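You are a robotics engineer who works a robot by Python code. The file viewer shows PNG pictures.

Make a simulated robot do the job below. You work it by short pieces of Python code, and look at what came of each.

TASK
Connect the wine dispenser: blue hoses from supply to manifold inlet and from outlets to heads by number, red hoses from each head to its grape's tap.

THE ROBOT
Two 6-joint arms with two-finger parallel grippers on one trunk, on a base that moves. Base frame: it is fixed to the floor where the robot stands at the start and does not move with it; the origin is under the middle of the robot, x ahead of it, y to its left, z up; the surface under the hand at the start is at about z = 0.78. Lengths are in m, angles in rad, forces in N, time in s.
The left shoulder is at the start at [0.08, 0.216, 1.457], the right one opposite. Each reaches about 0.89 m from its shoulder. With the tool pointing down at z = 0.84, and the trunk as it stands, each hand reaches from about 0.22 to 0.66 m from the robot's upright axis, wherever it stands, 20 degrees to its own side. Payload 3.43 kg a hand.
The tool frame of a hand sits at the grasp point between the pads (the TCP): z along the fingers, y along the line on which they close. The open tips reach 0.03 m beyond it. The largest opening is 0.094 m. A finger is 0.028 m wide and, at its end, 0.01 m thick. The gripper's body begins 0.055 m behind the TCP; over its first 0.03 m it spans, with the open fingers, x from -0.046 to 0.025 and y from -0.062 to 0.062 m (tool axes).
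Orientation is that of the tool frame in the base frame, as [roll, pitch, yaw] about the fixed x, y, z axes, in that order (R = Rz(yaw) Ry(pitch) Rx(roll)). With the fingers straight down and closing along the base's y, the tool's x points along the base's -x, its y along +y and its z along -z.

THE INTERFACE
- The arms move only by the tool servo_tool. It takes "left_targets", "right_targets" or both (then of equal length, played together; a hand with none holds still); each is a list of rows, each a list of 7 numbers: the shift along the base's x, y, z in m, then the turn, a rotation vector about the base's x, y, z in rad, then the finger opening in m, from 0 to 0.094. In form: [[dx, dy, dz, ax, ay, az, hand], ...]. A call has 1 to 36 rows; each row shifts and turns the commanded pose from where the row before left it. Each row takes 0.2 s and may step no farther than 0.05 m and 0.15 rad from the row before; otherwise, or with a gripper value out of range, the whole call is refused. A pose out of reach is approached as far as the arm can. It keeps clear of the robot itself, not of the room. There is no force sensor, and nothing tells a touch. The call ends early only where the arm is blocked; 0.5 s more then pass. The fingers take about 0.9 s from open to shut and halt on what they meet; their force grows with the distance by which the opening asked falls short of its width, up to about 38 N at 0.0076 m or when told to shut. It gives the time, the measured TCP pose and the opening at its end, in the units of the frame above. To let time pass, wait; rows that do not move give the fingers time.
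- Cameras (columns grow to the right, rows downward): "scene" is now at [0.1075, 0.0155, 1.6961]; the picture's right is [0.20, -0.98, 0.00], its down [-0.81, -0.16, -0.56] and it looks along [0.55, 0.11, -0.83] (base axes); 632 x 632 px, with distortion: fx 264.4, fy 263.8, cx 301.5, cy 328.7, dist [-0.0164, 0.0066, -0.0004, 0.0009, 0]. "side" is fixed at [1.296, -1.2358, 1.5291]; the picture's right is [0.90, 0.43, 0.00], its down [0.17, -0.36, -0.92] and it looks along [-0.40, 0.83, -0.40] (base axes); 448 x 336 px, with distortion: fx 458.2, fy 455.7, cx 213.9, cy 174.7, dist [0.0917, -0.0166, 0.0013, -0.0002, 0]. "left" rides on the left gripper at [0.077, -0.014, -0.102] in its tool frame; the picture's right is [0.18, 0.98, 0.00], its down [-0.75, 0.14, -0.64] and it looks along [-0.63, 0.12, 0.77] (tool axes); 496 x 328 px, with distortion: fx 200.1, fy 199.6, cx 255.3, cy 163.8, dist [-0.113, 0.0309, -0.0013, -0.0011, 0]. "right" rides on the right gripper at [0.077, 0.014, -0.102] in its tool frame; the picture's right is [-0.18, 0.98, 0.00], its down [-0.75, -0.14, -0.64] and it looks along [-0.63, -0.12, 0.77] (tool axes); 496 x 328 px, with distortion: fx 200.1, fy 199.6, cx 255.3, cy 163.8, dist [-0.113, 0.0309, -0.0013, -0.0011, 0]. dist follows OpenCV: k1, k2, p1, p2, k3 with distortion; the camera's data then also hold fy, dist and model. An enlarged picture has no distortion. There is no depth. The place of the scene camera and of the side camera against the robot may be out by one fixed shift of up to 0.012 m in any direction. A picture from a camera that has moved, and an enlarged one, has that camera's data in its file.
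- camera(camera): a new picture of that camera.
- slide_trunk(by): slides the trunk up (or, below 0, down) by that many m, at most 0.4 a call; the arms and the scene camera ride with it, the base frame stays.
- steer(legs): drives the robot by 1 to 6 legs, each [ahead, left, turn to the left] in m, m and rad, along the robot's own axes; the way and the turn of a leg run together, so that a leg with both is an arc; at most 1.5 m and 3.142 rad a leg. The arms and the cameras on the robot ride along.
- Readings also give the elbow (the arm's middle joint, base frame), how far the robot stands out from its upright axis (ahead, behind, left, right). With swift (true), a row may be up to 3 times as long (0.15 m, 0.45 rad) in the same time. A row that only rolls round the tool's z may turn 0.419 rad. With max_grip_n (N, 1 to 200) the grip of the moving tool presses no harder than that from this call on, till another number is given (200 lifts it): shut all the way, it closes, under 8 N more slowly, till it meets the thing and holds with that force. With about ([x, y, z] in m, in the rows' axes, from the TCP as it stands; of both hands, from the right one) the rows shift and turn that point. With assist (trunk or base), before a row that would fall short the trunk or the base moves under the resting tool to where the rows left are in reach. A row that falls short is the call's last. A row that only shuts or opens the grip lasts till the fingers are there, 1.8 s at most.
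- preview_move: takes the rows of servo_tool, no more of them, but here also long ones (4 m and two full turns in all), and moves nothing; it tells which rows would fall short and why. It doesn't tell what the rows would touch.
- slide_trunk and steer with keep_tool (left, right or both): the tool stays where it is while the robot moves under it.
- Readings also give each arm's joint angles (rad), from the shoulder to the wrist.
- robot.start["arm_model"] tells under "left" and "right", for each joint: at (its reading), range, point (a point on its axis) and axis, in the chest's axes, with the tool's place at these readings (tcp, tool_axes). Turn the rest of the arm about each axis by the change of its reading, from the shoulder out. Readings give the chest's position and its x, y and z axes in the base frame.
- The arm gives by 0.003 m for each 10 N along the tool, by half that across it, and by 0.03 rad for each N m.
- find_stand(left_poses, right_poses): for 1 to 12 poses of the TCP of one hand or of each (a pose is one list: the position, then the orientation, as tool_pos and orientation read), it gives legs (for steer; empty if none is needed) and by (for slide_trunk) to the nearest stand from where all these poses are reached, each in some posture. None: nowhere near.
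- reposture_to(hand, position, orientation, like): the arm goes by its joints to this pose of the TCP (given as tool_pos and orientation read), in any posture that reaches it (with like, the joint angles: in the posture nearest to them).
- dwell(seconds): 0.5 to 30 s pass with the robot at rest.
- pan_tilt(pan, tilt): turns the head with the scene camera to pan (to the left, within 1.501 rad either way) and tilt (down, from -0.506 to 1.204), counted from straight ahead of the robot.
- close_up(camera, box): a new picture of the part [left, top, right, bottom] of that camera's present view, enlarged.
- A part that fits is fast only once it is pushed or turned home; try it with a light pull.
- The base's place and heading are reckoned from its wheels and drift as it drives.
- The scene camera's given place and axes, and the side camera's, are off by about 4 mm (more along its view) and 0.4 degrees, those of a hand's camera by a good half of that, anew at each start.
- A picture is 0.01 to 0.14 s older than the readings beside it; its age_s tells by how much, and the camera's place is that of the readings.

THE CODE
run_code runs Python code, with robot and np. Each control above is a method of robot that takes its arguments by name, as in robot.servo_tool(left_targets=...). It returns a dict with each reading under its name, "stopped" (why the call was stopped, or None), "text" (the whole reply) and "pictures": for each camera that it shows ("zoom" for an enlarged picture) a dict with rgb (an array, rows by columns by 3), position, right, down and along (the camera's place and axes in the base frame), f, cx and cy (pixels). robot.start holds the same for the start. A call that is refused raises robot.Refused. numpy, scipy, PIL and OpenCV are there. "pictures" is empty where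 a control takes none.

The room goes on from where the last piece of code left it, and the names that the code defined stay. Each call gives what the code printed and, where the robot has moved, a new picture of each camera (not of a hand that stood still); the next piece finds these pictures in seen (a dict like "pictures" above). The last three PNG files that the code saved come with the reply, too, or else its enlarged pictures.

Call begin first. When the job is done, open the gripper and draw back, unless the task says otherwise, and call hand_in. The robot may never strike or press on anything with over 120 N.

Request:
begin()

```text
The code runs in /workdir/runs/start0.
clock: 0.0
left_tool_pos: [0.4704, 0.3802, 0.9996]
left_orientation: [3.142, -0.002, -3.14]
left_gripper_width: 0.0941
left_joint angles: [0.4, 0.225, 0.0, 1.758, 0.0, -1.983, -0.4]
left_elbow: [0.1851, 0.2603, 1.113]
right_tool_pos: [0.4564, -0.061, 0.9999]
right_orientation: [-3.141, 0.001, -3.141]
right_gripper_width: 0.094
right_joint angles: [-0.389, 0.185, 0.0, 1.813, 0.0, -1.998, 0.389]
right_elbow: [0.1719, -0.1781, 1.1097]
trunk travel left (down, up): [-0.788, 0.052]
robot x, y, heading: [0.0005, -0.0037, -0.001]
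stands out: [0.521, 0.332, 0.442, 0.307]
chest position: [0.0006, 0.0003, 1.4558]
chest axes: [[1.0, 0.0, -0.0002], [0.0, 1.0, -0.0001], [0.0002, 0.0001, 1.0]]
head pan, tilt: [0.197, 0.974]
at 0 s; pictures: scene, right, left, side
```

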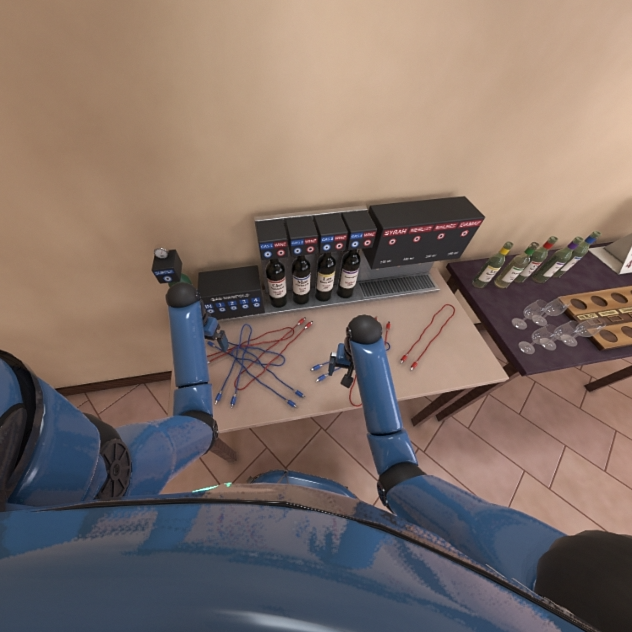

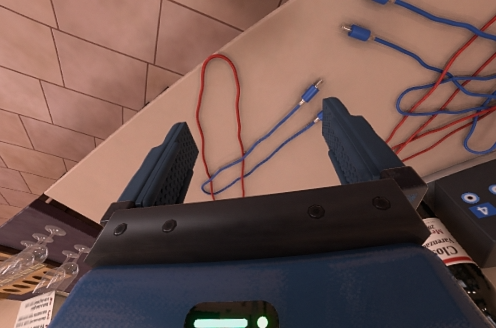

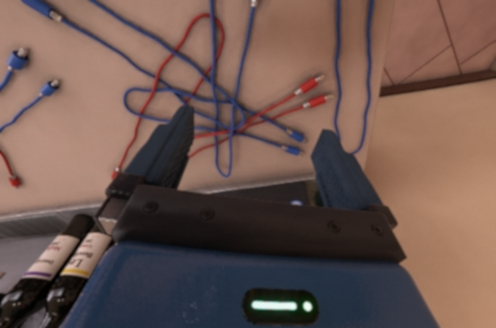

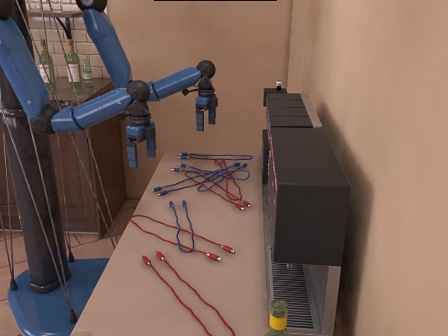

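```python
import os, json
from PIL import Image
print(os.getcwd())
print(robot.start.keys())
print(robot.start['arm_model'])
def show(p, name, s=1):
    im=Image.fromarray(p['rgb'])
    if s!=1: im=im.resize((int(im.width*s),int(im.height*s)),Image.LANCZOS)
    im.save(name)
z1=robot.close_up(camera='scene',box=[140,220,290,370])
print(z1.keys()); print({k:v for k,v in z1['pictures']['zoom'].items() if k!='rgb'}, z1['pictures']['zoom']['rgb'].shape)
z2=robot.close_up(camera='scene',box=[250,195,380,325])
z3=robot.close_up(camera='scene',box=[360,180,500,320])
```

```text
/workdir/runs/start0
dict_keys(['stopped', 'text', 'clock', 'left_tool_pos', 'left_orientation', 'left_gripper_width', 'left_joint angles', 'left_elbow', 'right_tool_pos', 'right_orientation', 'right_gripper_width', 'right_joint angles', 'right_elbow', 'trunk travel left (down, up)', 'robot x, y, heading', 'stands out', 'chest position', 'chest axes', 'head pan, tilt', 'pictures', 'arm_model'])
{'left': {'at': [0.39933, 0.22532, 0.0, 1.7579, 0.0, -1.98322, -0.39933], 'range': [[-1.8675, 1.8675], [-1.15192, 2.16421], [0.0, 0.0], [0.03491, 2.56563], [-2.86234, 2.86234], [-2.00713, 2.00713], [-3.00197, 3.00197]], 'point': [[0.0797, 0.2155, 0.1021], [0.0797, 0.2155, 0.0002], [0.1021, 0.225, -0.1057], [0.1876, 0.2611, -0.3447], [0.2871, 0.303, -0.3379], [0.4693, 0.3799, -0.2513], [0.4693, 0.3799, -0.3213]], 'axis': [[-0.0002, -0.0001, 1.0], [0.3888, -0.9213, 0.0], [0.0, 0.0, 0.0], [0.3888, -0.9213, 0.0], [-0.844, -0.3562, -0.401], [0.3888, -0.9213, 0.0], [-0.0002, -0.0001, 1.0]], 'slides': [False, False, False, False, False, False, False], 'tcp': [0.4693, 0.38, -0.4563], 'tool_axes': [[-1.0, -0.0001, -0.0002], [-0.0001, 1.0, 0.0001], [0.0002, 0.0001, -1.0]]}, 'right': {'at': [-0.38921, 0.18413, 0.0, 1.81392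, -0.00017, -1.99805, 0.38921], 'range': [[-1.8675, 1.8675], [-1.15192, 2.16421], [0.0, 0.0], [0.03491, 2.56563], [-2.86234, 2.86234], [-2.00713, 2.00713], [-3.00197, 3.00197]], 'point': [[0.0797, -0.2157, 0.1021], [0.0797, -0.2157, 0.0002], [0.0981, -0.2082, -0.1067], [0.1748, -0.1767, -0.3493], [0.2746, -0.1358, -0.3409], [0.4564, -0.0612, -0.2513], [0.4564, -0.0612, -0.3213]], 'axis': [[0.0002, 0.0001, -1.0], [0.3795, -0.9252, 0.0], [0.0, 0.0, 0.0], [0.3795, -0.9252, 0.0], [0.8419, 0.3454, 0.4146], [0.3795, -0.9252, 0.0001], [0.0003, 0.0, -1.0]], 'slides': [False, False, False, False, False, False, False], 'tcp': [0.4565, -0.0612, -0.4563], 'tool_axes': [[-1.0, 0.0, -0.0003], [0.0, 1.0, 0.0], [0.0003, 0.0, -1.0]]}}
dict_keys(['stopped', 'text', '4.17 times; it has an f, cx and cy of its own', 'pictures'])
{'position': array([0.1075, 0.0155, 1.6961]), 'right': array([ 0.1957, -0.9807,  0.    ]), 'down': array([-0.8114, -0.162 , -0.5616]), 'along': array([ 0.5507,  0.1099, -0.8274]), 'f': 1103.2, 'cx': 679.9, 'cy': 457.7, 'age_s': 0.121} (632, 632, 3)
at 0 s; pictures: 002_zoom.png, 003_zoom.png, 004_zoom.png
```

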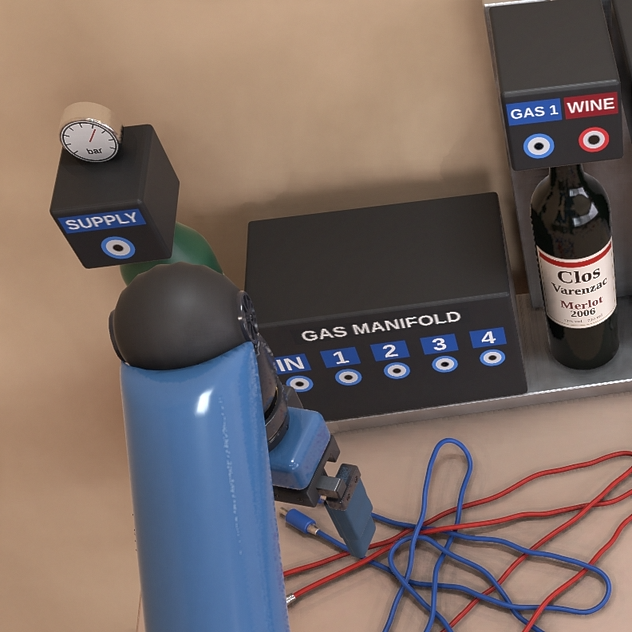

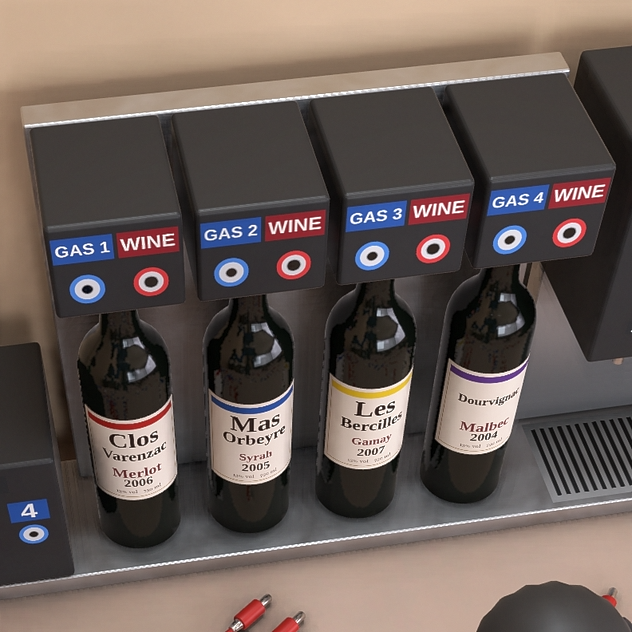

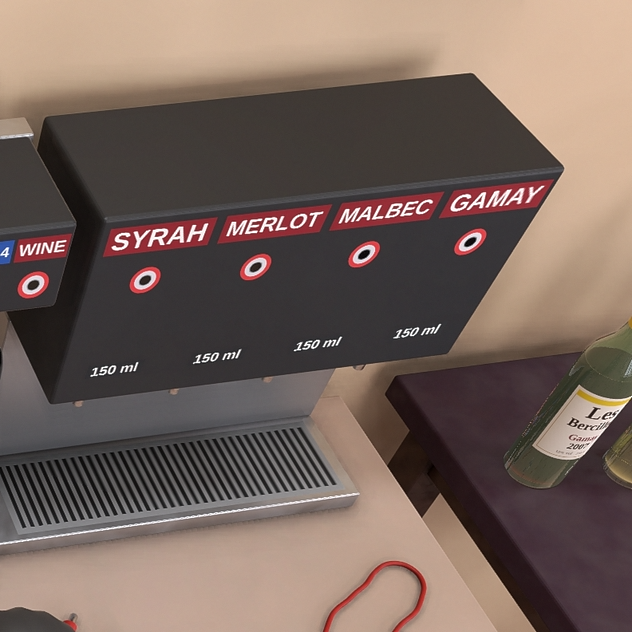

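```python
z1=robot.close_up(camera='scene',box=[180,290,330,440])
z2=robot.close_up(camera='scene',box=[300,280,470,450])
z3=robot.close_up(camera='side',box=[120,130,290,300])
```

```text
at 0 s; pictures: 005_zoom.png, 006_zoom.png, 007_zoom.png
```

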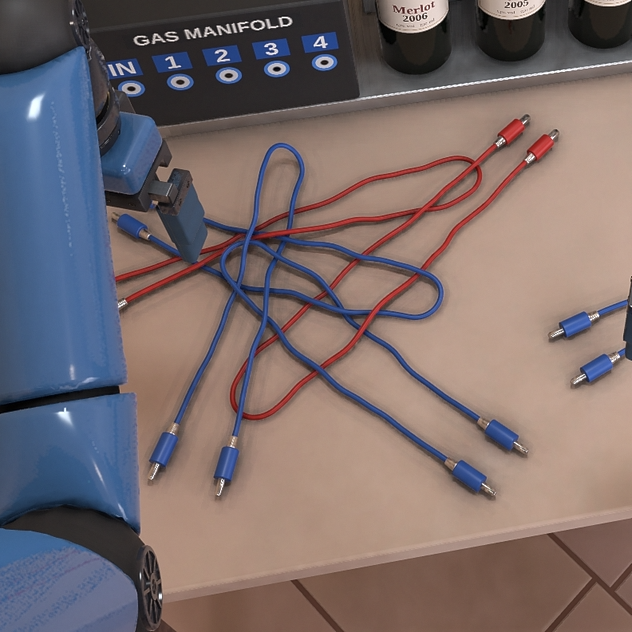

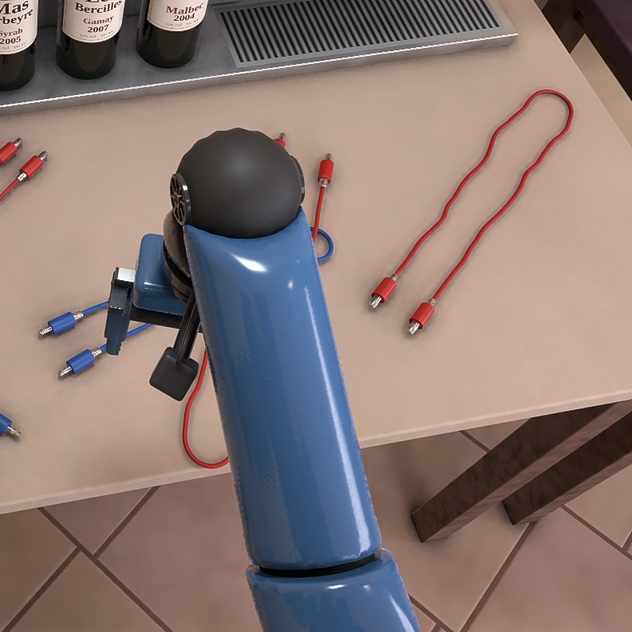

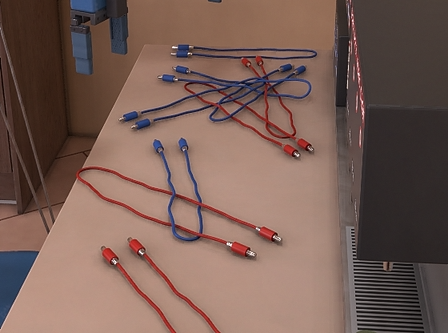

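```python
import cv2
from scipy.spatial.transform import Rotation as Rot
from scipy.optimize import least_squares
from PIL import ImageDraw
np.set_printoptions(precision=4,suppress=True,linewidth=150)
A=np.array
print({k:v for k,v in robot.start['pictures']['scene'].items() if k!='rgb'})
print({k:v for k,v in robot.start['pictures']['left'].items() if k!='rgb'})
def camR(p):
    M=np.stack([p['right'],p['down'],p['along']],1).astype(float)
    u,s,vt=np.linalg.svd(M); return u@vt
def ray(p,uv):
    fx=p['f']; fy=p.get('fy',fx)
    K=A([[fx,0,p['cx']],[0,fy,p['cy']],[0,0,1.]])
    d=A(p.get('dist',[0,0,0,0,0]),float)
    n=cv2.undistortPointsIter(A([[uv]],float),K,d,None,None,(cv2.TERM_CRITERIA_COUNT|cv2.TERM_CRITERIA_EPS,50,1e-9))[0,0]
    v=camR(p)@A([n[0],n[1],1.]); return A(p['position'],float),v/np.linalg.norm(v)
def proj(p,X):
    X=np.atleast_2d(A(X,float))
    fx=p['f']; fy=p.get('fy',fx)
    K=A([[fx,0,p['cx']],[0,fy,p['cy']],[0,0,1.]])
    d=A(p.get('dist',[0,0,0,0,0]),float)
    Xc=(X-A(p['position']))@camR(p)
    uv=cv2.projectPoints(Xc,np.zeros(3),np.zeros(3),K,d)[0][:,0]
    return uv[0] if len(uv)==1 else uv
def onplane(p,uv,ax,val):
    o,v=ray(p,uv); return o+v*(val-o[ax])/v[ax]
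def tri(obs):
    M=np.zeros((3,3)); b=np.zeros(3); R=[]
    for p,uv in obs:
        o,v=ray(p,uv); P=np.eye(3)-np.outer(v,v); M+=P; b+=P@o; R.append((o,P))
    X=np.linalg.solve(M,b); return X,A([np.linalg.norm(P@(X-o)) for o,P in R])
Z1=z1['pictures']['zoom'];Z2=z2['pictures']['zoom'];Z3=z3['pictures']['zoom']
# plug bodies seen in both
for a,b in [((Z1,(511,131)),(Z3,(306,146))),((Z1,(540,146)),(Z3,(290,151))),((Z1,(470,476)),(Z3,(142,124))),((Z1,(501,434)),(Z3,(130,116))),((Z2,(384,290)),(Z3,(136,246))),((Z2,(421,316)),(Z3,(109,256))),((Z1,(164,447)),(Z3,(183,69))),((Z1,(227,463)),(Z3,(169,78)))]:
    print(tri([a,b]))
```

```text
{'position': array([0.1075, 0.0155, 1.6961]), 'right': array([ 0.1957, -0.9807,  0.    ]), 'down': array([-0.8114, -0.162 , -0.5616]), 'along': array([ 0.5507,  0.1099, -0.8274]), 'f': 264.4, 'cx': 301.5, 'cy': 328.7, 'fy': 263.8, 'dist': array([-0.0164,  0.0066, -0.0004,  0.0009,  0.    ]), 'model': 'radial', 'age_s': 0.121}
{'position': array([0.3926, 0.3658, 1.1009]), 'right': array([-0.1844,  0.9829, -0.0007]), 'down': array([0.753 , 0.1417, 0.6425]), 'along': array([ 0.6316,  0.1179, -0.7662]), 'f': 200.1, 'cx': 255.3, 'cy': 163.8, 'fy': 199.6, 'dist': array([-0.113 ,  0.0309, -0.0013, -0.0011,  0.    ]), 'model': 'radial', 'age_s': 0.113}
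(array([0.7624, 0.1484, 0.7738]), array([0.0026, 0.0026]))
(array([0.746 , 0.1144, 0.7766]), array([0.0009, 0.0009]))
(array([0.4154, 0.1198, 0.7559]), array([0.0118, 0.0118]))
(array([0.4289, 0.0867, 0.7971]), array([0.0049, 0.0049]))
(array([ 0.6599, -0.2793,  0.7809]), array([0.0028, 0.0028]))
(array([ 0.6369, -0.317 ,  0.7796]), array([0.0025, 0.0025]))
(array([0.3757, 0.3755, 0.7758]), array([0.0037, 0.0037]))
(array([0.373 , 0.3178, 0.7755]), array([0.0036, 0.0036]))
at 0 s; pictures: none, as the robot has not moved
```

```python
ST=dict(robot.start)
def upd(r):
    for k,v in r.items():
        if k not in('pictures','text'): ST[k]=v
    if r.get('stopped'): print('STOPPED:',r['stopped'])
    return r
def pose(h): return A(ST[h+'_tool_pos'],float), Rot.from_euler('xyz',ST[h+'_orientation']).as_matrix()
GR={'left':0.094,'right':0.094}
def rows_between(p0,R0,p1,R1,g,step=0.04,astep=0.12,nmin=1):
    d=A(p1)-p0; w=Rot.from_matrix(R1@R0.T).as_rotvec()
    n=max(nmin,int(np.ceil(np.linalg.norm(d)/step-1e-9)),int(np.ceil(np.linalg.norm(w)/astep-1e-9)))
    return [[*map(float,d/n),*map(float,w/n),float(g)] for i in range(n)]
def play(h,rows,**kw):
    r=None
    for i in range(0,len(rows),36):
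        r=upd(robot.servo_tool(**{h+'_targets':rows[i:i+36]},**kw))
        if r.get('stopped'): break
    return r
def move(h,p=None,R=None,g=None,step=0.04,astep=0.12,**kw):
    p0,R0=pose(h)
    if p is None:p=p0
    if R is None:R=R0
    if g is not None: GR[h]=g
    r=play(h,rows_between(p0,R0,p,R,GR[h],step,astep),**kw)
    p1,R1=pose(h); e=np.linalg.norm(p1-p); ea=Rot.from_matrix(R1@R.T).magnitude()
    if e>0.003 or ea>0.02: print('move err',h,p1-p,ea, r['text'][:300])
    return r
AM=robot.start['arm_model']
def fk(h,q,allp=False):
    m=AM[h]; T=np.eye(4); pts=[]
    for i in range(7):
        pt=A(m['point'][i]); pts.append(T[:3,:3]@pt+T[:3,3])
        ax=A(m['axis'][i],float)
        if np.linalg.norm(ax)<0.5: continue
        Rj=Rot.from_rotvec(ax/np.linalg.norm(ax)*(q[i]-m['at'][i])).as_matrix()
        Tj=np.eye(4);Tj[:3,:3]=Rj;Tj[:3,3]=pt-Rj@pt
        T=T@Tj
    p=T[:3,:3]@A(m['tcp'])+T[:3,3]; R=T[:3,:3]@A(m['tool_axes']).T
    return (p,R,A(pts)) if allp else (p,R)
def Rz(a): return Rot.from_euler('z',a).as_matrix()
def Ry(a): return Rot.from_euler('y',a).as_matrix()
def Rx(a): return Rot.from_euler('x',a).as_matrix()
RD=A([[-1,0,0],[0,1,0],[0,0,-1.]])
r=move('left',A([0.28,0.62,1.05]),Rz(0.7)@RD)
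print(r['text'])
r=move('right',A([0.22,-0.62,1.05]),Rz(-0.9)@RD)
print(r['text'])
print(fk('right',ST['right_joint angles'])[0]+ST['chest position'], pose('right')[0])
```

```text
move err left [ 0.1592 -0.2032 -0.0442] 0.5904715571453406 clock: 0.9
left_tool_pos: [0.4392, 0.4168, 1.0058]
left_orientation: [3.141, 0.009, -3.032]
left_gripper_width: 0.0941
left_joint angles: [0.513, 0.195, 0.0, 1.82, 0.003, -2.007, -0.4]
left_elbow: [0.1729, 0.2716, 1.1071]
left hand out of reach, approached as far as the arm can: row 2 (row 2: joint 
clock: 0.9
left_tool_pos: [0.4392, 0.4168, 1.0058]
left_orientation: [3.141, 0.009, -3.032]
left_gripper_width: 0.0941
left_joint angles: [0.513, 0.195, 0.0, 1.82, 0.003, -2.007, -0.4]
left_elbow: [0.1729, 0.2716, 1.1071]
left hand out of reach, approached as far as the arm can: row 2 (row 2: joint 5 at its end (1 is at the shoulder); short by 0.029 m and 0.07 rad)
right_tool_pos: [0.4567, -0.061, 0.9996]
right_orientation: [-3.141, 0.001, -3.141]
right_gripper_width: 0.094
right_joint angles: [-0.389, 0.185, 0.0, 1.812, 0.0, -1.997, 0.389]
right_elbow: [0.1719, -0.1781, 1.1097]
left joints allow a turn about the tool's z of: [2.618, -3.316]
trunk travel left (down, up): [-0.788, 0.052]
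robot x, y, heading: [0.0004, -0.0037, -0.001]
stands out: [0.508, 0.332, 0.48, 0.307]
chest position: [0.0007, 0.0001, 1.4558]
chest axes: [[1.0, 0.0, -0.0004], [0.0, 1.0, 0.0001], [0.0004, -0.0001, 1.0]]
head pan, tilt: [0.197, 0.974]
move err right [ 0.2258  0.5325 -0.0497] 0.8574537815498858 clock: 1.7
left_tool_pos: [0.4391, 0.4159, 1.006]
left_orientation: [3.14, 0.009, -3.032]
left_gripper_width: 0.0941
left_joint angles: [0.51, 0.195, 0.0, 1.822, 0.002, -2.007, -0.4]
left_elbow: [0.1729, 0.2716, 1.1071]
right_tool_pos: [0.4458, -0.0875, 1.0003]
right_orientation: [3.138, 0.007, 3.09
clock: 1.7
left_tool_pos: [0.4391, 0.4159, 1.006]
left_orientation: [3.14, 0.009, -3.032]
left_gripper_width: 0.0941
left_joint angles: [0.51, 0.195, 0.0, 1.822, 0.002, -2.007, -0.4]
left_elbow: [0.1729, 0.2716, 1.1071]
right_tool_pos: [0.4458, -0.0875, 1.0003]
right_orientation: [3.138, 0.007, 3.099]
right_gripper_width: 0.094
right_joint angles: [-0.337, 0.129, 0.0, 1.888, 0.0, -2.009, 0.382]
right_elbow: [0.1584, -0.1904, 1.1044]
right hand out of reach, approached as far as the arm can: row 1 (row 1: joint 5 at its end (1 is at the shoulder); short by 0.011 m and 0.017 rad)
right joints allow a turn about the tool's z of: [2.618, -3.316]
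trunk travel left (down, up): [-0.788, 0.052]
robot x, y, heading: [0.0005, -0.0038, -0.001]
stands out: [0.495, 0.332, 0.479, 0.305]
chest position: [0.0009, 0.0002, 1.4558]
chest axes: [[1.0, 0.0, -0.0005], [0.0, 1.0, 0.0], [0.0005, 0.0, 1.0]]
head pan, tilt: [0.197, 0.974]
[ 0.4464 -0.0873  1.0001] [ 0.4458 -0.0875  1.0003]
at 2 s; pictures: scene, right, left, side
```

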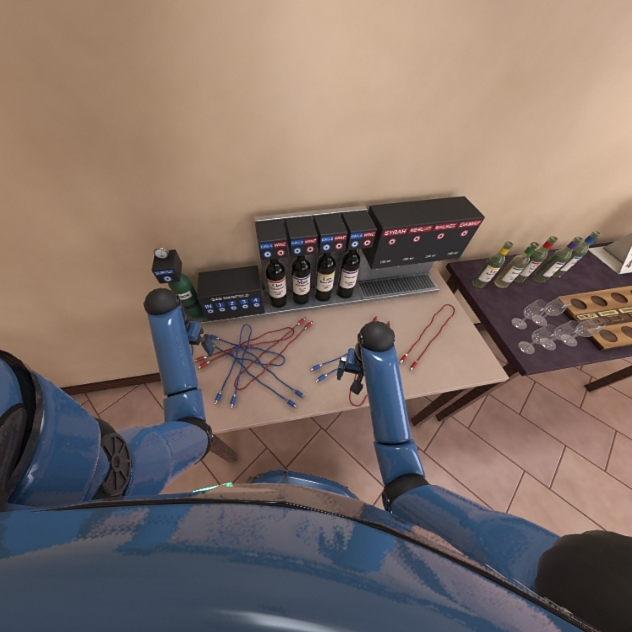

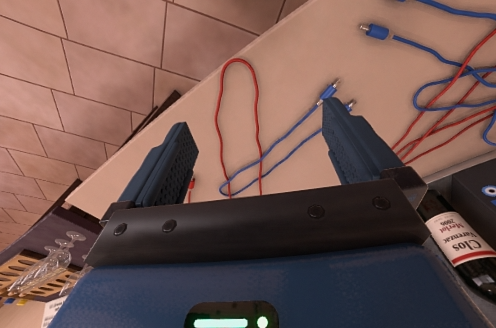

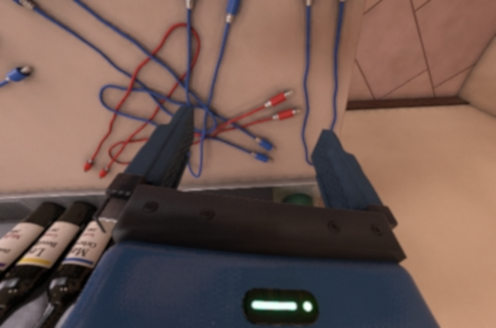

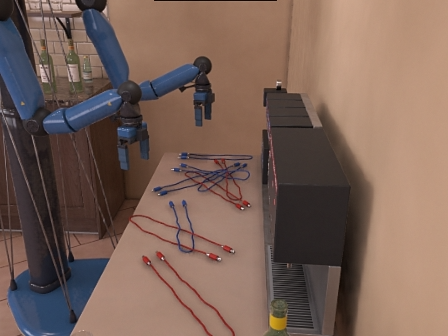

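```python
def chest():
    C=A(ST['chest axes'],float).T; u,s,vt=np.linalg.svd(C); return A(ST['chest position'],float),u@vt
def fkw(h,q,ch=None):
    c,C=ch or chest(); p,R=fk(h,q); return c+C@p,C@R
IDX=[0,1,3,4,5,6]
def ik(h,p,R,q0=None,ch=None,marg=0.02):
    q0=A(ST[h+'_joint angles'] if q0 is None else q0,float)
    rg=A(AM[h]['range'])[IDX]; lo=rg[:,0]+marg; hi=rg[:,1]-marg
    def f(x):
        q=np.zeros(7);q[IDX]=x; pp,RR=fkw(h,q,ch)
        return np.r_[pp-p,0.2*Rot.from_matrix(RR@R.T).as_rotvec()]
    s=least_squares(f,np.clip(q0[IDX],lo+1e-4,hi-1e-4),bounds=(lo,hi),xtol=1e-6,ftol=1e-8,max_nfev=60)
    q=np.zeros(7);q[IDX]=s.x; return q,np.linalg.norm(s.fun)
def jrows(h,q1,g,step=0.04,astep=0.12):
    q0=A(ST[h+'_joint angles']); q1=A(q1,float)
    for n in range(1,100):
        P=[fkw(h,q0+(q1-q0)*i/n) for i in range(n+1)]
        rows=[[*map(float,P[i+1][0]-P[i][0]),*map(float,Rot.from_matrix(P[i+1][1]@P[i][1].T).as_rotvec()),g] for i in range(n)]
        a=A(rows)
        if np.linalg.norm(a[:,:3],axis=1).max()<=step and np.linalg.norm(a[:,3:6],axis=1).max()<=astep: return rows,A([x[0] for x in P])
def jmove(h,q1,g=None,**kw):
    if g is not None: GR[h]=g
    rows,P=jrows(h,q1,GR[h],**kw)
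    r=play(h,rows)
    e=A(ST[h+'_joint angles'])-A(q1)
    if abs(e).max()>0.05: print('jmove err',e,r['text'][:600])
    return r
qL=[1.25,0.2,0,1.8,0,-1.85,-0.4]; qR=[1.1,0.2,0,1.8,0,-1.85,0.39]
for h,q in(('left',qL),('right',qR)):
    rows,P=jrows(h,q,0.094); print(h,len(rows),P[::4],P[-1])
jmove('left',qL); r=jmove('right',qR)
print(r['text'])
zz=[robot.close_up(camera='scene',box=b)['pictures']['zoom'] for b in ([150,290,310,450],[290,270,470,450])]
```

```text
left 9 [[0.4393 0.4161 1.0062]
 [0.3648 0.532  1.0047]
 [0.2528 0.6201 1.004 ]] [0.2201 0.6362 1.0039]
right 16 [[ 0.4461 -0.0873  0.9999]
 [ 0.4818 -0.2244  1.0003]
 [ 0.466  -0.3701  1.0011]
 [ 0.3973 -0.5051  1.0023]
 [ 0.2815 -0.6103  1.0038]] [ 0.2815 -0.6103  1.0038]
clock: 8.0
left_tool_pos: [0.2215, 0.637, 1.0054]
left_orientation: [3.083, 0.135, -2.295]
left_gripper_width: 0.0941
left_joint angles: [1.248, 0.206, 0.0, 1.796, -0.002, -1.855, -0.398]
left_elbow: [0.1131, 0.3173, 1.1123]
right_tool_pos: [0.2837, -0.6111, 1.0034]
right_orientation: [3.081, 0.136, 1.65]
right_gripper_width: 0.094
right_joint angles: [1.1, 0.206, 0.0, 1.792, 0.005, -1.848, 0.391]
right_elbow: [0.1294, -0.3155, 1.1101]
right joints allow a turn about the tool's z of: [2.618, -3.316]
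trunk travel left (down, up): [-0.788, 0.052]
robot x, y, heading: [0.0005, -0.0037, -0.001]
stands out: [0.346, 0.332, 0.689, 0.65]
chest position: [0.0007, 0.0004, 1.4558]
chest axes: [[1.0, 0.0, -0.0003], [0.0, 1.0, -0.0002], [0.0003, 0.0002, 1.0]]
head pan, tilt: [0.197, 0.974]
at 8 s; pictures: scene, right, left, side, 013_zoom.png, 014_zoom.png
```

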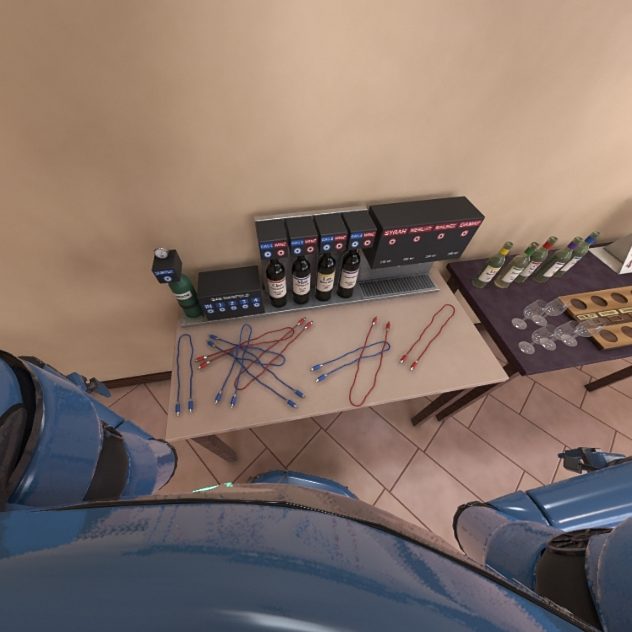

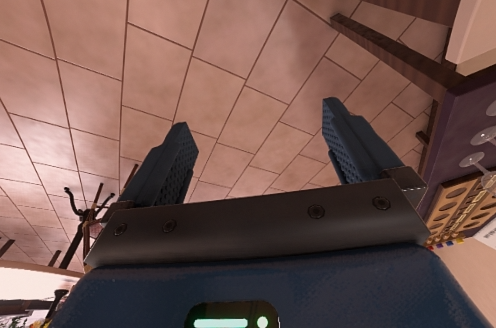

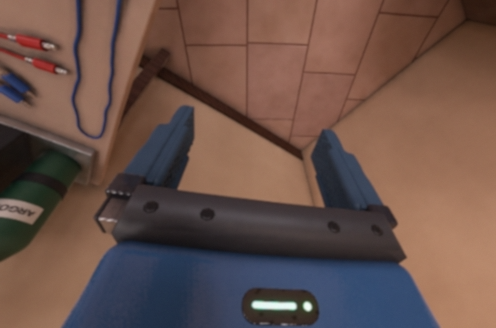

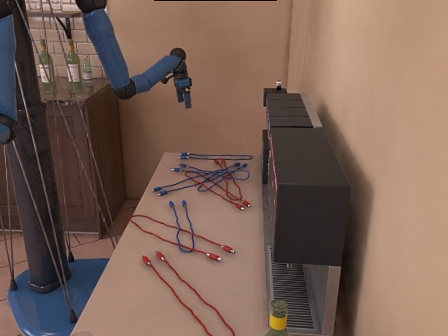

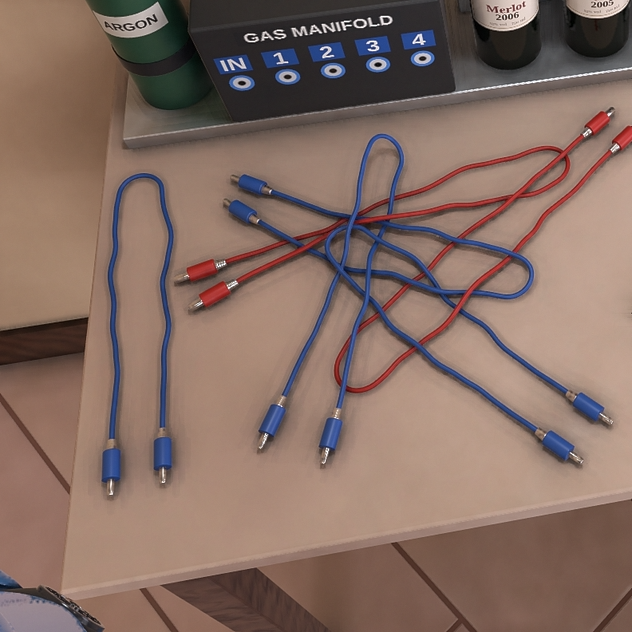

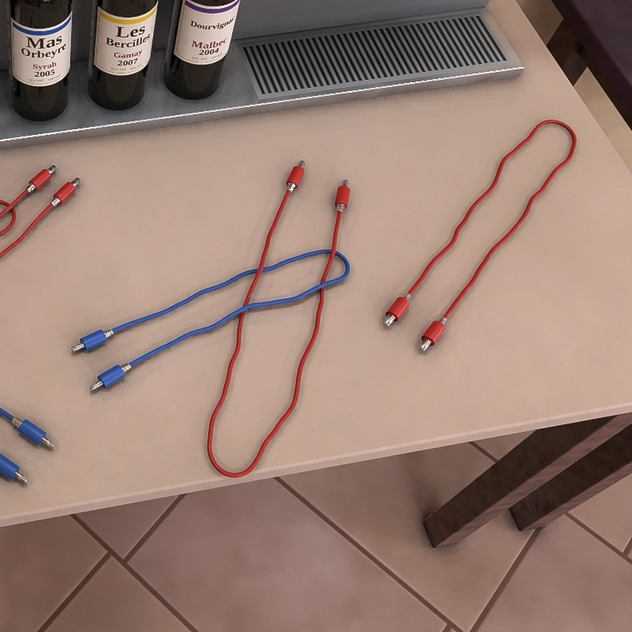

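```python
def zoomat(cam,X,half,pic=None):
    p=pic or robot.camera(camera=cam)['pictures'][cam]
    u,v=proj(p,X); H,W=p['rgb'].shape[:2]
    hx=half; hy=half*H/W
    u=np.clip(u,hx,W-hx); v=np.clip(v,hy,H-hy)
    return robot.close_up(camera=cam,box=[int(u-hx),int(v-hy),int(u+hx),int(v+hy)])['pictures']['zoom']
def zb(cam,box): return robot.close_up(camera=cam,box=box)['pictures']['zoom']
S0=seen['scene']
for uv in [(166,441),(509,379),(181,322),(440,290),(441,270)]:
    print(uv,onplane(S0,uv,2,0.768))
V0=[zb('scene',b) for b in ([155,230,265,340],[255,200,365,310],[360,185,470,295])]
PZ=zb('scene',[170,380,230,440])
show(V0[0],'a.png');show(V0[2],'b.png');show(PZ,'c.png')
```

```text
(166, 441) [0.1957 0.4908 0.768 ]
(509, 379) [ 0.6526 -0.6744  0.768 ]
(181, 322) [0.6572 0.658  0.768 ]
(440, 290) [ 1.0705 -0.4595  0.768 ]
(441, 270) [ 1.2118 -0.4773  0.768 ]
at 8 s; pictures: a.png, b.png, c.png
```

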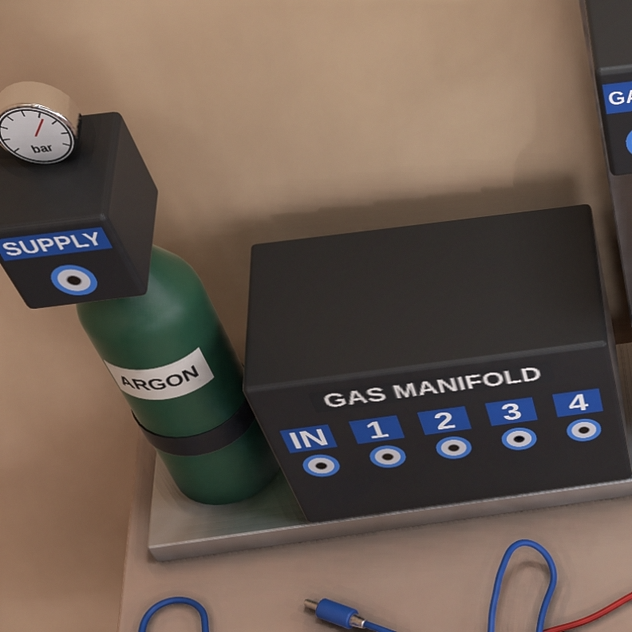

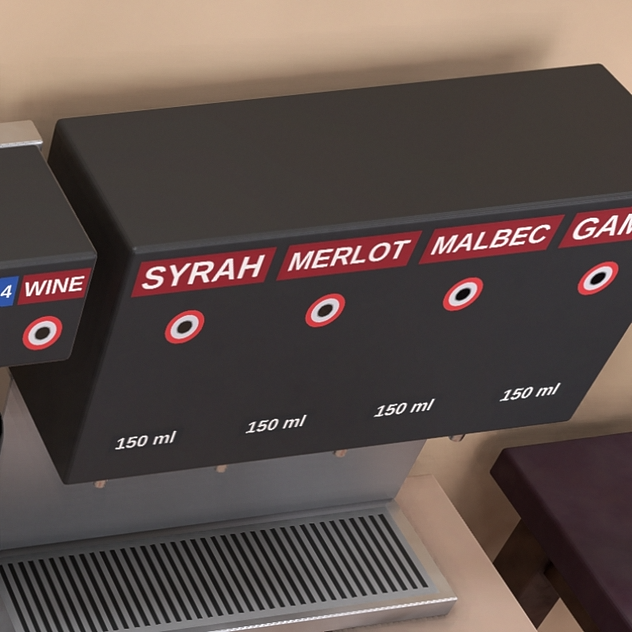

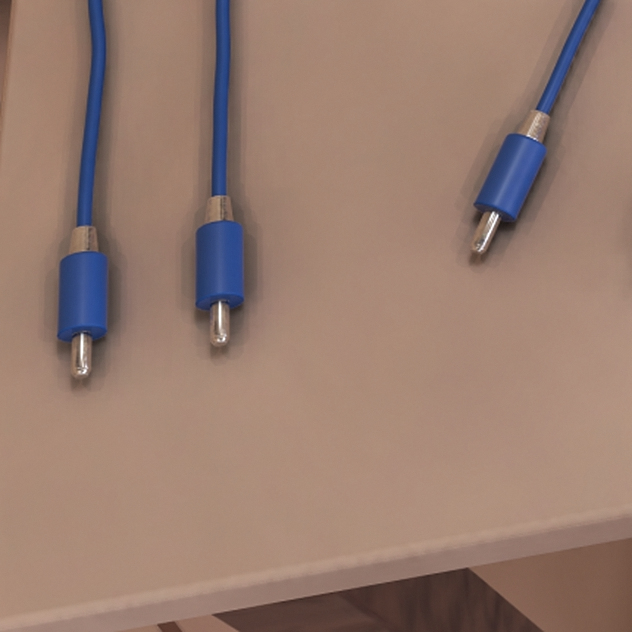

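```python
a=zb('side',[0,100,300,325]); show(a,'a.png',2)
b=zb('side',[140,35,230,125]); show(b,'b.png',2)
print(b['rgb'].shape)
c=robot.camera(camera='right')['pictures']['right']; show(c,'c.png',2)
SD=seen['side']
for z in (0,0.1,0.4,0.77,1.0,1.2): print(z,proj(SD,[0,0,z]),proj(SD,[0.2,0.08,z]))
```

```text
(333, 448, 3)
0 [ 75.7687 335.6155] [122.397  337.2029]
0.1 [ 73.4332 318.0808] [120.8617 319.6293]
0.4 [ 65.699 261.87 ] [115.7783 263.3241]
0.77 [ 54.2234 183.4581] [108.232  184.8591]
1.0 [ 45.6308 128.1636] [102.5728 129.5727]
1.2 [36.9597 74.7938] [96.8502 76.2297]
at 8 s; pictures: a.png, b.png, c.png
```

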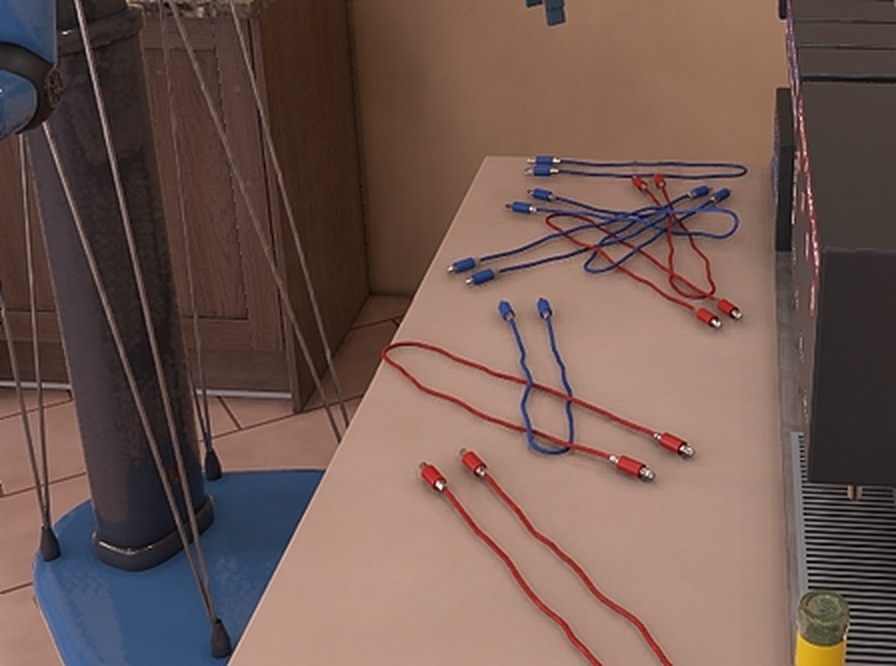

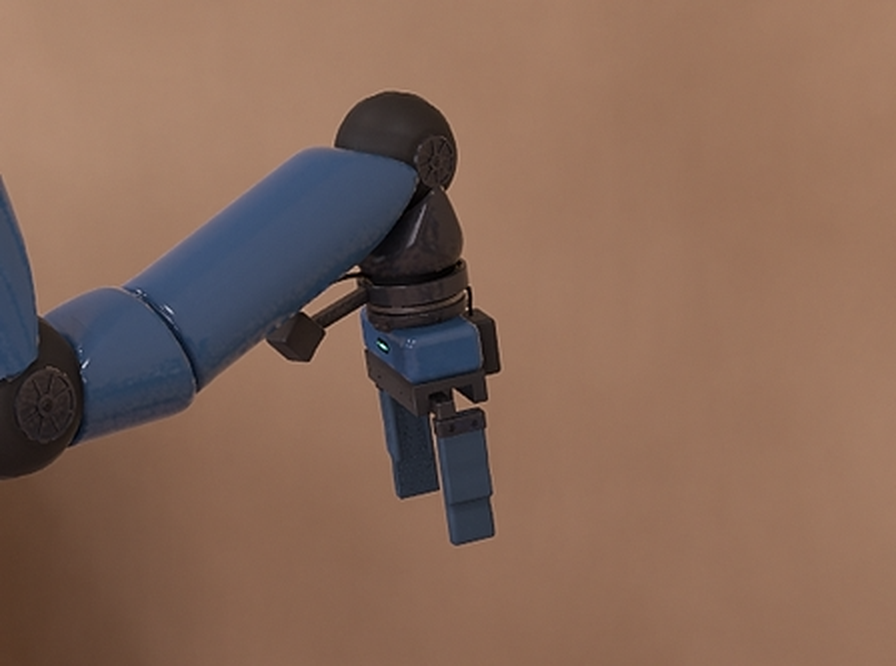

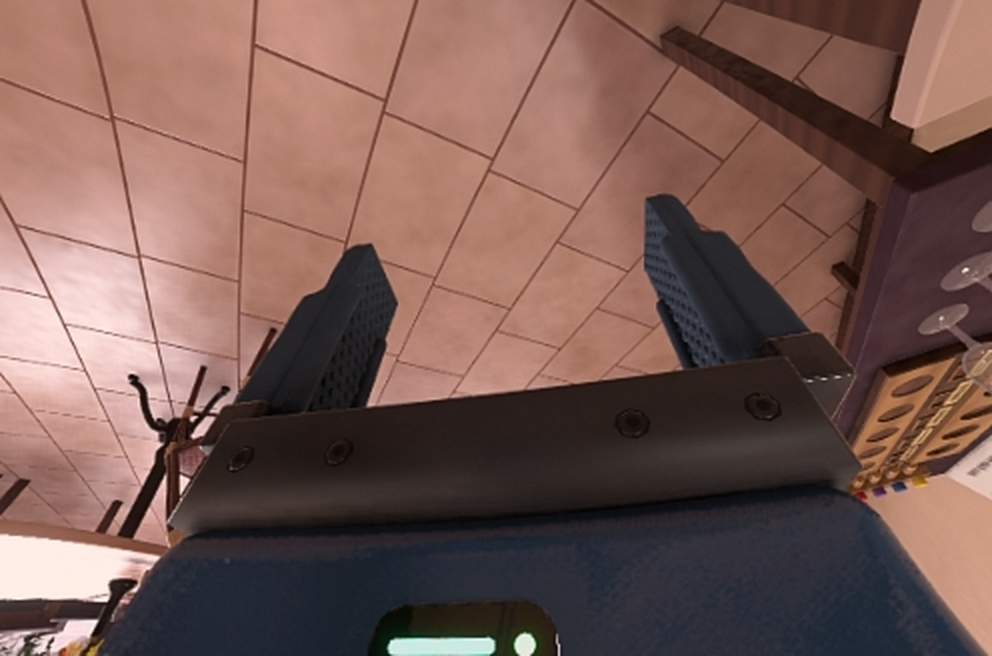

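```python
for uv in [(335,430),(170,10),(345,420),(235,10)]:
    print(onplane(a,A(uv)/2,1,0.0))
def find_rings(p,minA=25):
    im=p['rgb'].astype(np.float32)
    mn=im.min(2); mx=im.max(2)
    m=((mn>135)&(mx-mn<60)).astype(np.uint8)
    cs,hi=cv2.findContours(m,cv2.RETR_CCOMP,cv2.CHAIN_APPROX_NONE)
    out=[]
    for i,c in enumerate(cs):
        if hi[0][i][3]!=-1 or len(c)<12: continue
        ar=cv2.contourArea(c)
        if ar<minA or hi[0][i][2]==-1: continue
        e=cv2.fitEllipse(c); ea=np.pi*e[1][0]*e[1][1]/4
        if not 0.92<ar/ea<1.08: continue
        mk=np.zeros(m.shape,np.uint8); cv2.ellipse(mk,(e[0],(e[1][0]*1.35,e[1][1]*1.35),e[2]),1,-1); cv2.ellipse(mk,(e[0],(e[1][0]*1.15,e[1][1]*1.15),e[2]),0,-1)
        col=im[mk>0].mean(0)
        kind='b' if col[2]>col[0]+40 else 'r' if col[0]>col[2]+60 else '?'
        if kind!='?': out.append((A(e[0]),kind,e[1]))
    return sorted(out,key=lambda x:x[0][0])
V0=[zb('scene',b) for b in ([155,230,265,340],[258,200,378,320],[370,185,485,300])]
for v in V0: print([(x[0].round(1),x[1],np.round(x[2],1)) for x in find_rings(v)])
qL=[1.25,0.2,0,2.3,0,-1.85,-0.4]; qR=[1.1,0.2,0,2.3,0,-1.85,0.39]
jmove('left',qL); r=jmove('right',qR)
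print(pose('left')[0],pose('right')[0])
r=upd(robot.slide_trunk(by=-0.25)); r=upd(robot.pan_tilt(pan=0.197,tilt=0.7)); print(r['text'])
```

```text
[0.2624 0.     0.554 ]
[0.0712 0.     1.1059]
[0.2808 0.     0.5745]
[0.1749 0.     1.1174]
[(array([ 73.5, 279.7]), 'b', array([19.4, 32. ])), (array([320.7, 465.1]), 'b', array([14.2, 25.2])), (array([387.2, 456.1]), 'b', array([14.3, 24.4])), (array([453.2, 447.2]), 'b', array([14.4, 24.1])), (array([518.6, 438.3]), 'b', array([14.9, 23.9])), (array([583.5, 429.4]), 'b', array([14.9, 23.3]))]
[(array([ 51.9, 286.3]), 'b', array([21. , 26.3])), (array([120.9, 278.1]), 'r', array([20.2, 25.9])), (array([207.8, 268.1]), 'b', array([20.1, 26.3])), (array([275.4, 260.1]), 'r', array([19.6, 25.7])), (array([360.3, 250.3]), 'b', array([19.6, 26. ])), (array([426.3, 242.6]), 'r', array([18.9, 25.8])), (array([509.4, 232.8]), 'b', array([18.4, 26.6])), (array([573.9, 225.2]), 'r', array([17.7, 26.4]))]
[(array([121.3, 312.6]), 'r', array([17. , 28.2])), (array([255.7, 296.7]), 'r', array([16. , 28.8])), (array([307.9, 241. ]), 'r', array([12.9, 23.1])), (array([387.5, 281.3]), 'r', array([15.2, 29.5])), (array([423.8, 227.9]), 'r', array([12.2, 22.9])), (array([516.6, 266.1]), 'r', array([14.3, 29.8]))]
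[0.2236 0.6457 1.1764] [ 0.283  -0.6171  1.1788]
clock: 16.0
left_tool_pos: [0.223, 0.6458, 0.926]
left_orientation: [2.854, 0.587, -2.379]
left_gripper_width: 0.0941
left_joint angles: [1.246, 0.201, 0.0, 2.292, -0.005, -1.848, -0.4]
left_elbow: [0.1164, 0.3195, 0.8582]
right_tool_pos: [0.2846, -0.6182, 0.929]
right_orientation: [2.865, 0.598, 1.563]
right_gripper_width: 0.094
right_joint angles: [1.101, 0.202, 0.0, 2.304, -0.005, -1.857, 0.389]
right_elbow: [0.1287, -0.3114, 0.8598]
trunk travel left (down, up): [-0.538, 0.302]
robot x, y, heading: [0.0005, -0.0037, -0.001]
stands out: [0.347, 0.332, 0.704, 0.654]
chest position: [0.0003, -0.0002, 1.2067]
chest axes: [[1.0, 0.0, -0.0001], [0.0, 1.0, 0.0], [0.0001, 0.0, 1.0]]
head pan, tilt: [0.197, 0.698]
at 16 s; pictures: scene, right, left, side, 023_zoom.png, 024_zoom.png, 025_zoom.png
```

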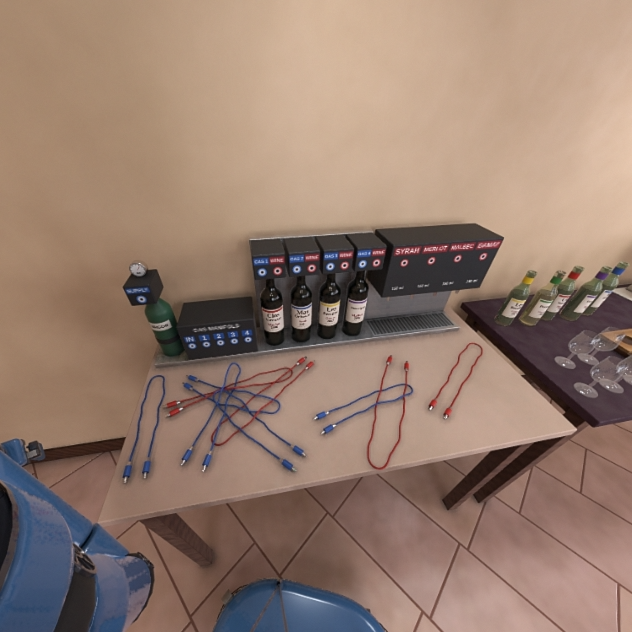

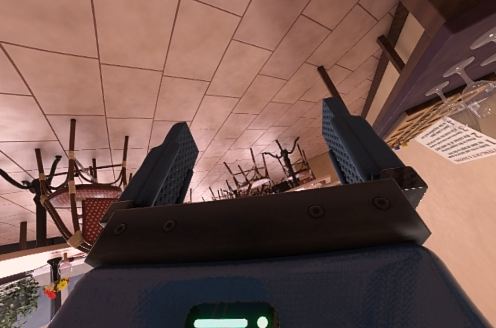

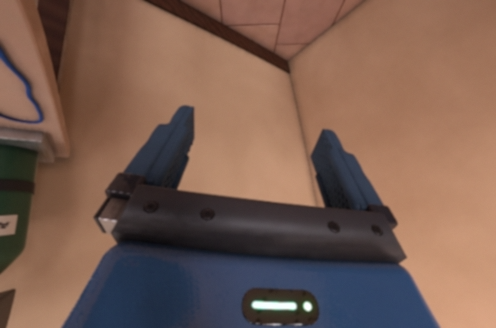

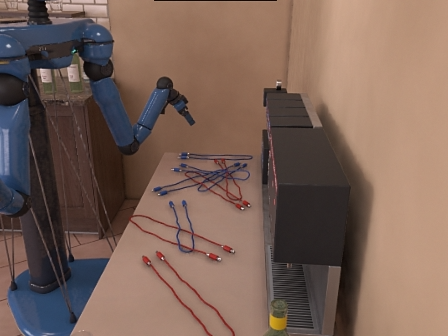

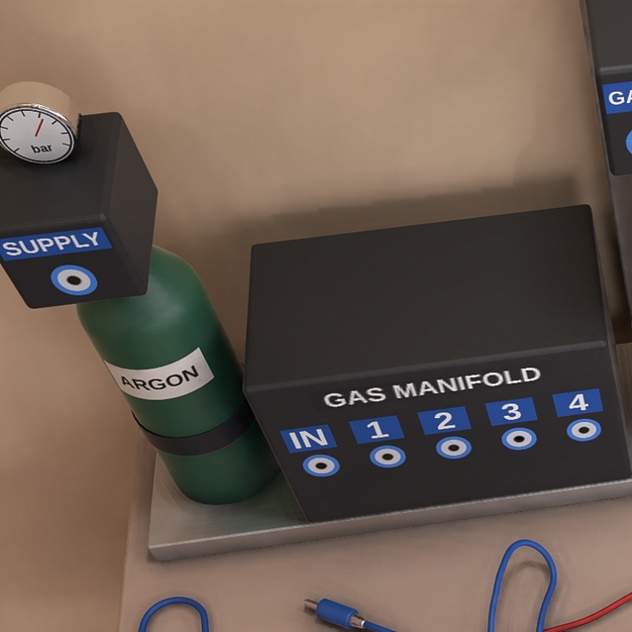

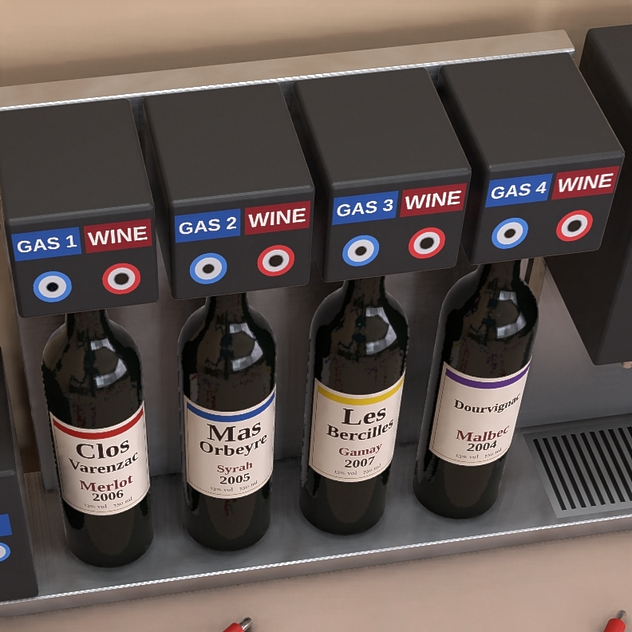

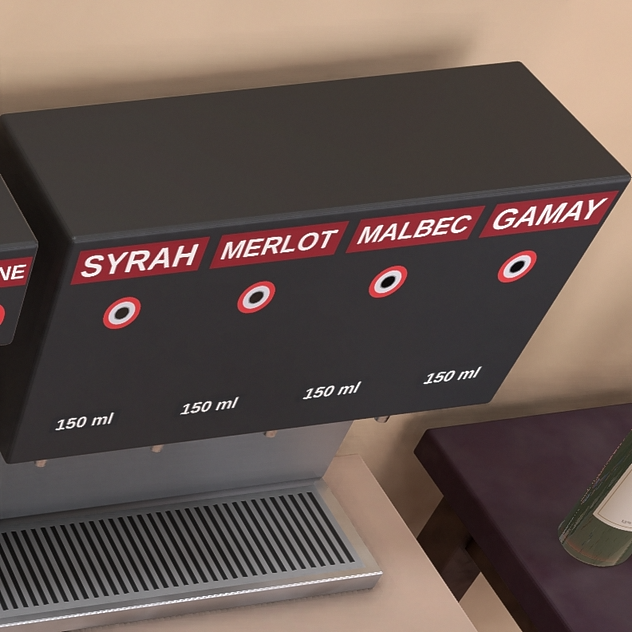

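```python
NAMES=['S','IN','M1','M2','M3','M4','G1','W1','G2','W2','G3','W3','G4','W4','T1','T2','T3','T4']
obs0={}
r0=find_rings(V0[0]); r1=find_rings(V0[1]); r2=[x for x in find_rings(V0[2]) if x[0][1]>255]
for n,(v,x) in zip(NAMES,[(V0[0],x) for x in r0]+[(V0[1],x) for x in r1]+[(V0[2],x) for x in r2]): obs0[n]=(v,x[0])
V1=[zb('scene',b) for b in ([125,245,265,385],[250,215,390,355],[380,200,510,330])]
rr=[find_rings(v) for v in V1]
for x in rr: print([(y[0].round(1),y[1]) for y in x])
```

```text
[(array([ 75.1, 244.7]), 'b'), (array([304.6, 454.7]), 'b'), (array([368.6, 447.2]), 'b'), (array([431.8, 439.8]), 'b'), (array([494.1, 432.5]), 'b'), (array([555.6, 425.3]), 'b'), (array([618.5, 123.9]), 'b')]
[(array([ 55.4, 258.4]), 'b'), (array([124.7, 252.5]), 'r'), (array([211.3, 245.4]), 'b'), (array([278.2, 239.9]), 'r'), (array([361.9, 233. ]), 'b'), (array([426.4, 227.7]), 'r'), (array([507., 221.]), 'b'), (array([569.5, 215.9]), 'r')]
[(array([117.2, 306.8]), 'r'), (array([248.8, 295.8]), 'r'), (array([297. , 235.9]), 'r'), (array([376.2, 285.1]), 'r'), (array([500. , 274.7]), 'r')]
at 16 s; pictures: 031_zoom.png, 032_zoom.png, 033_zoom.png
```

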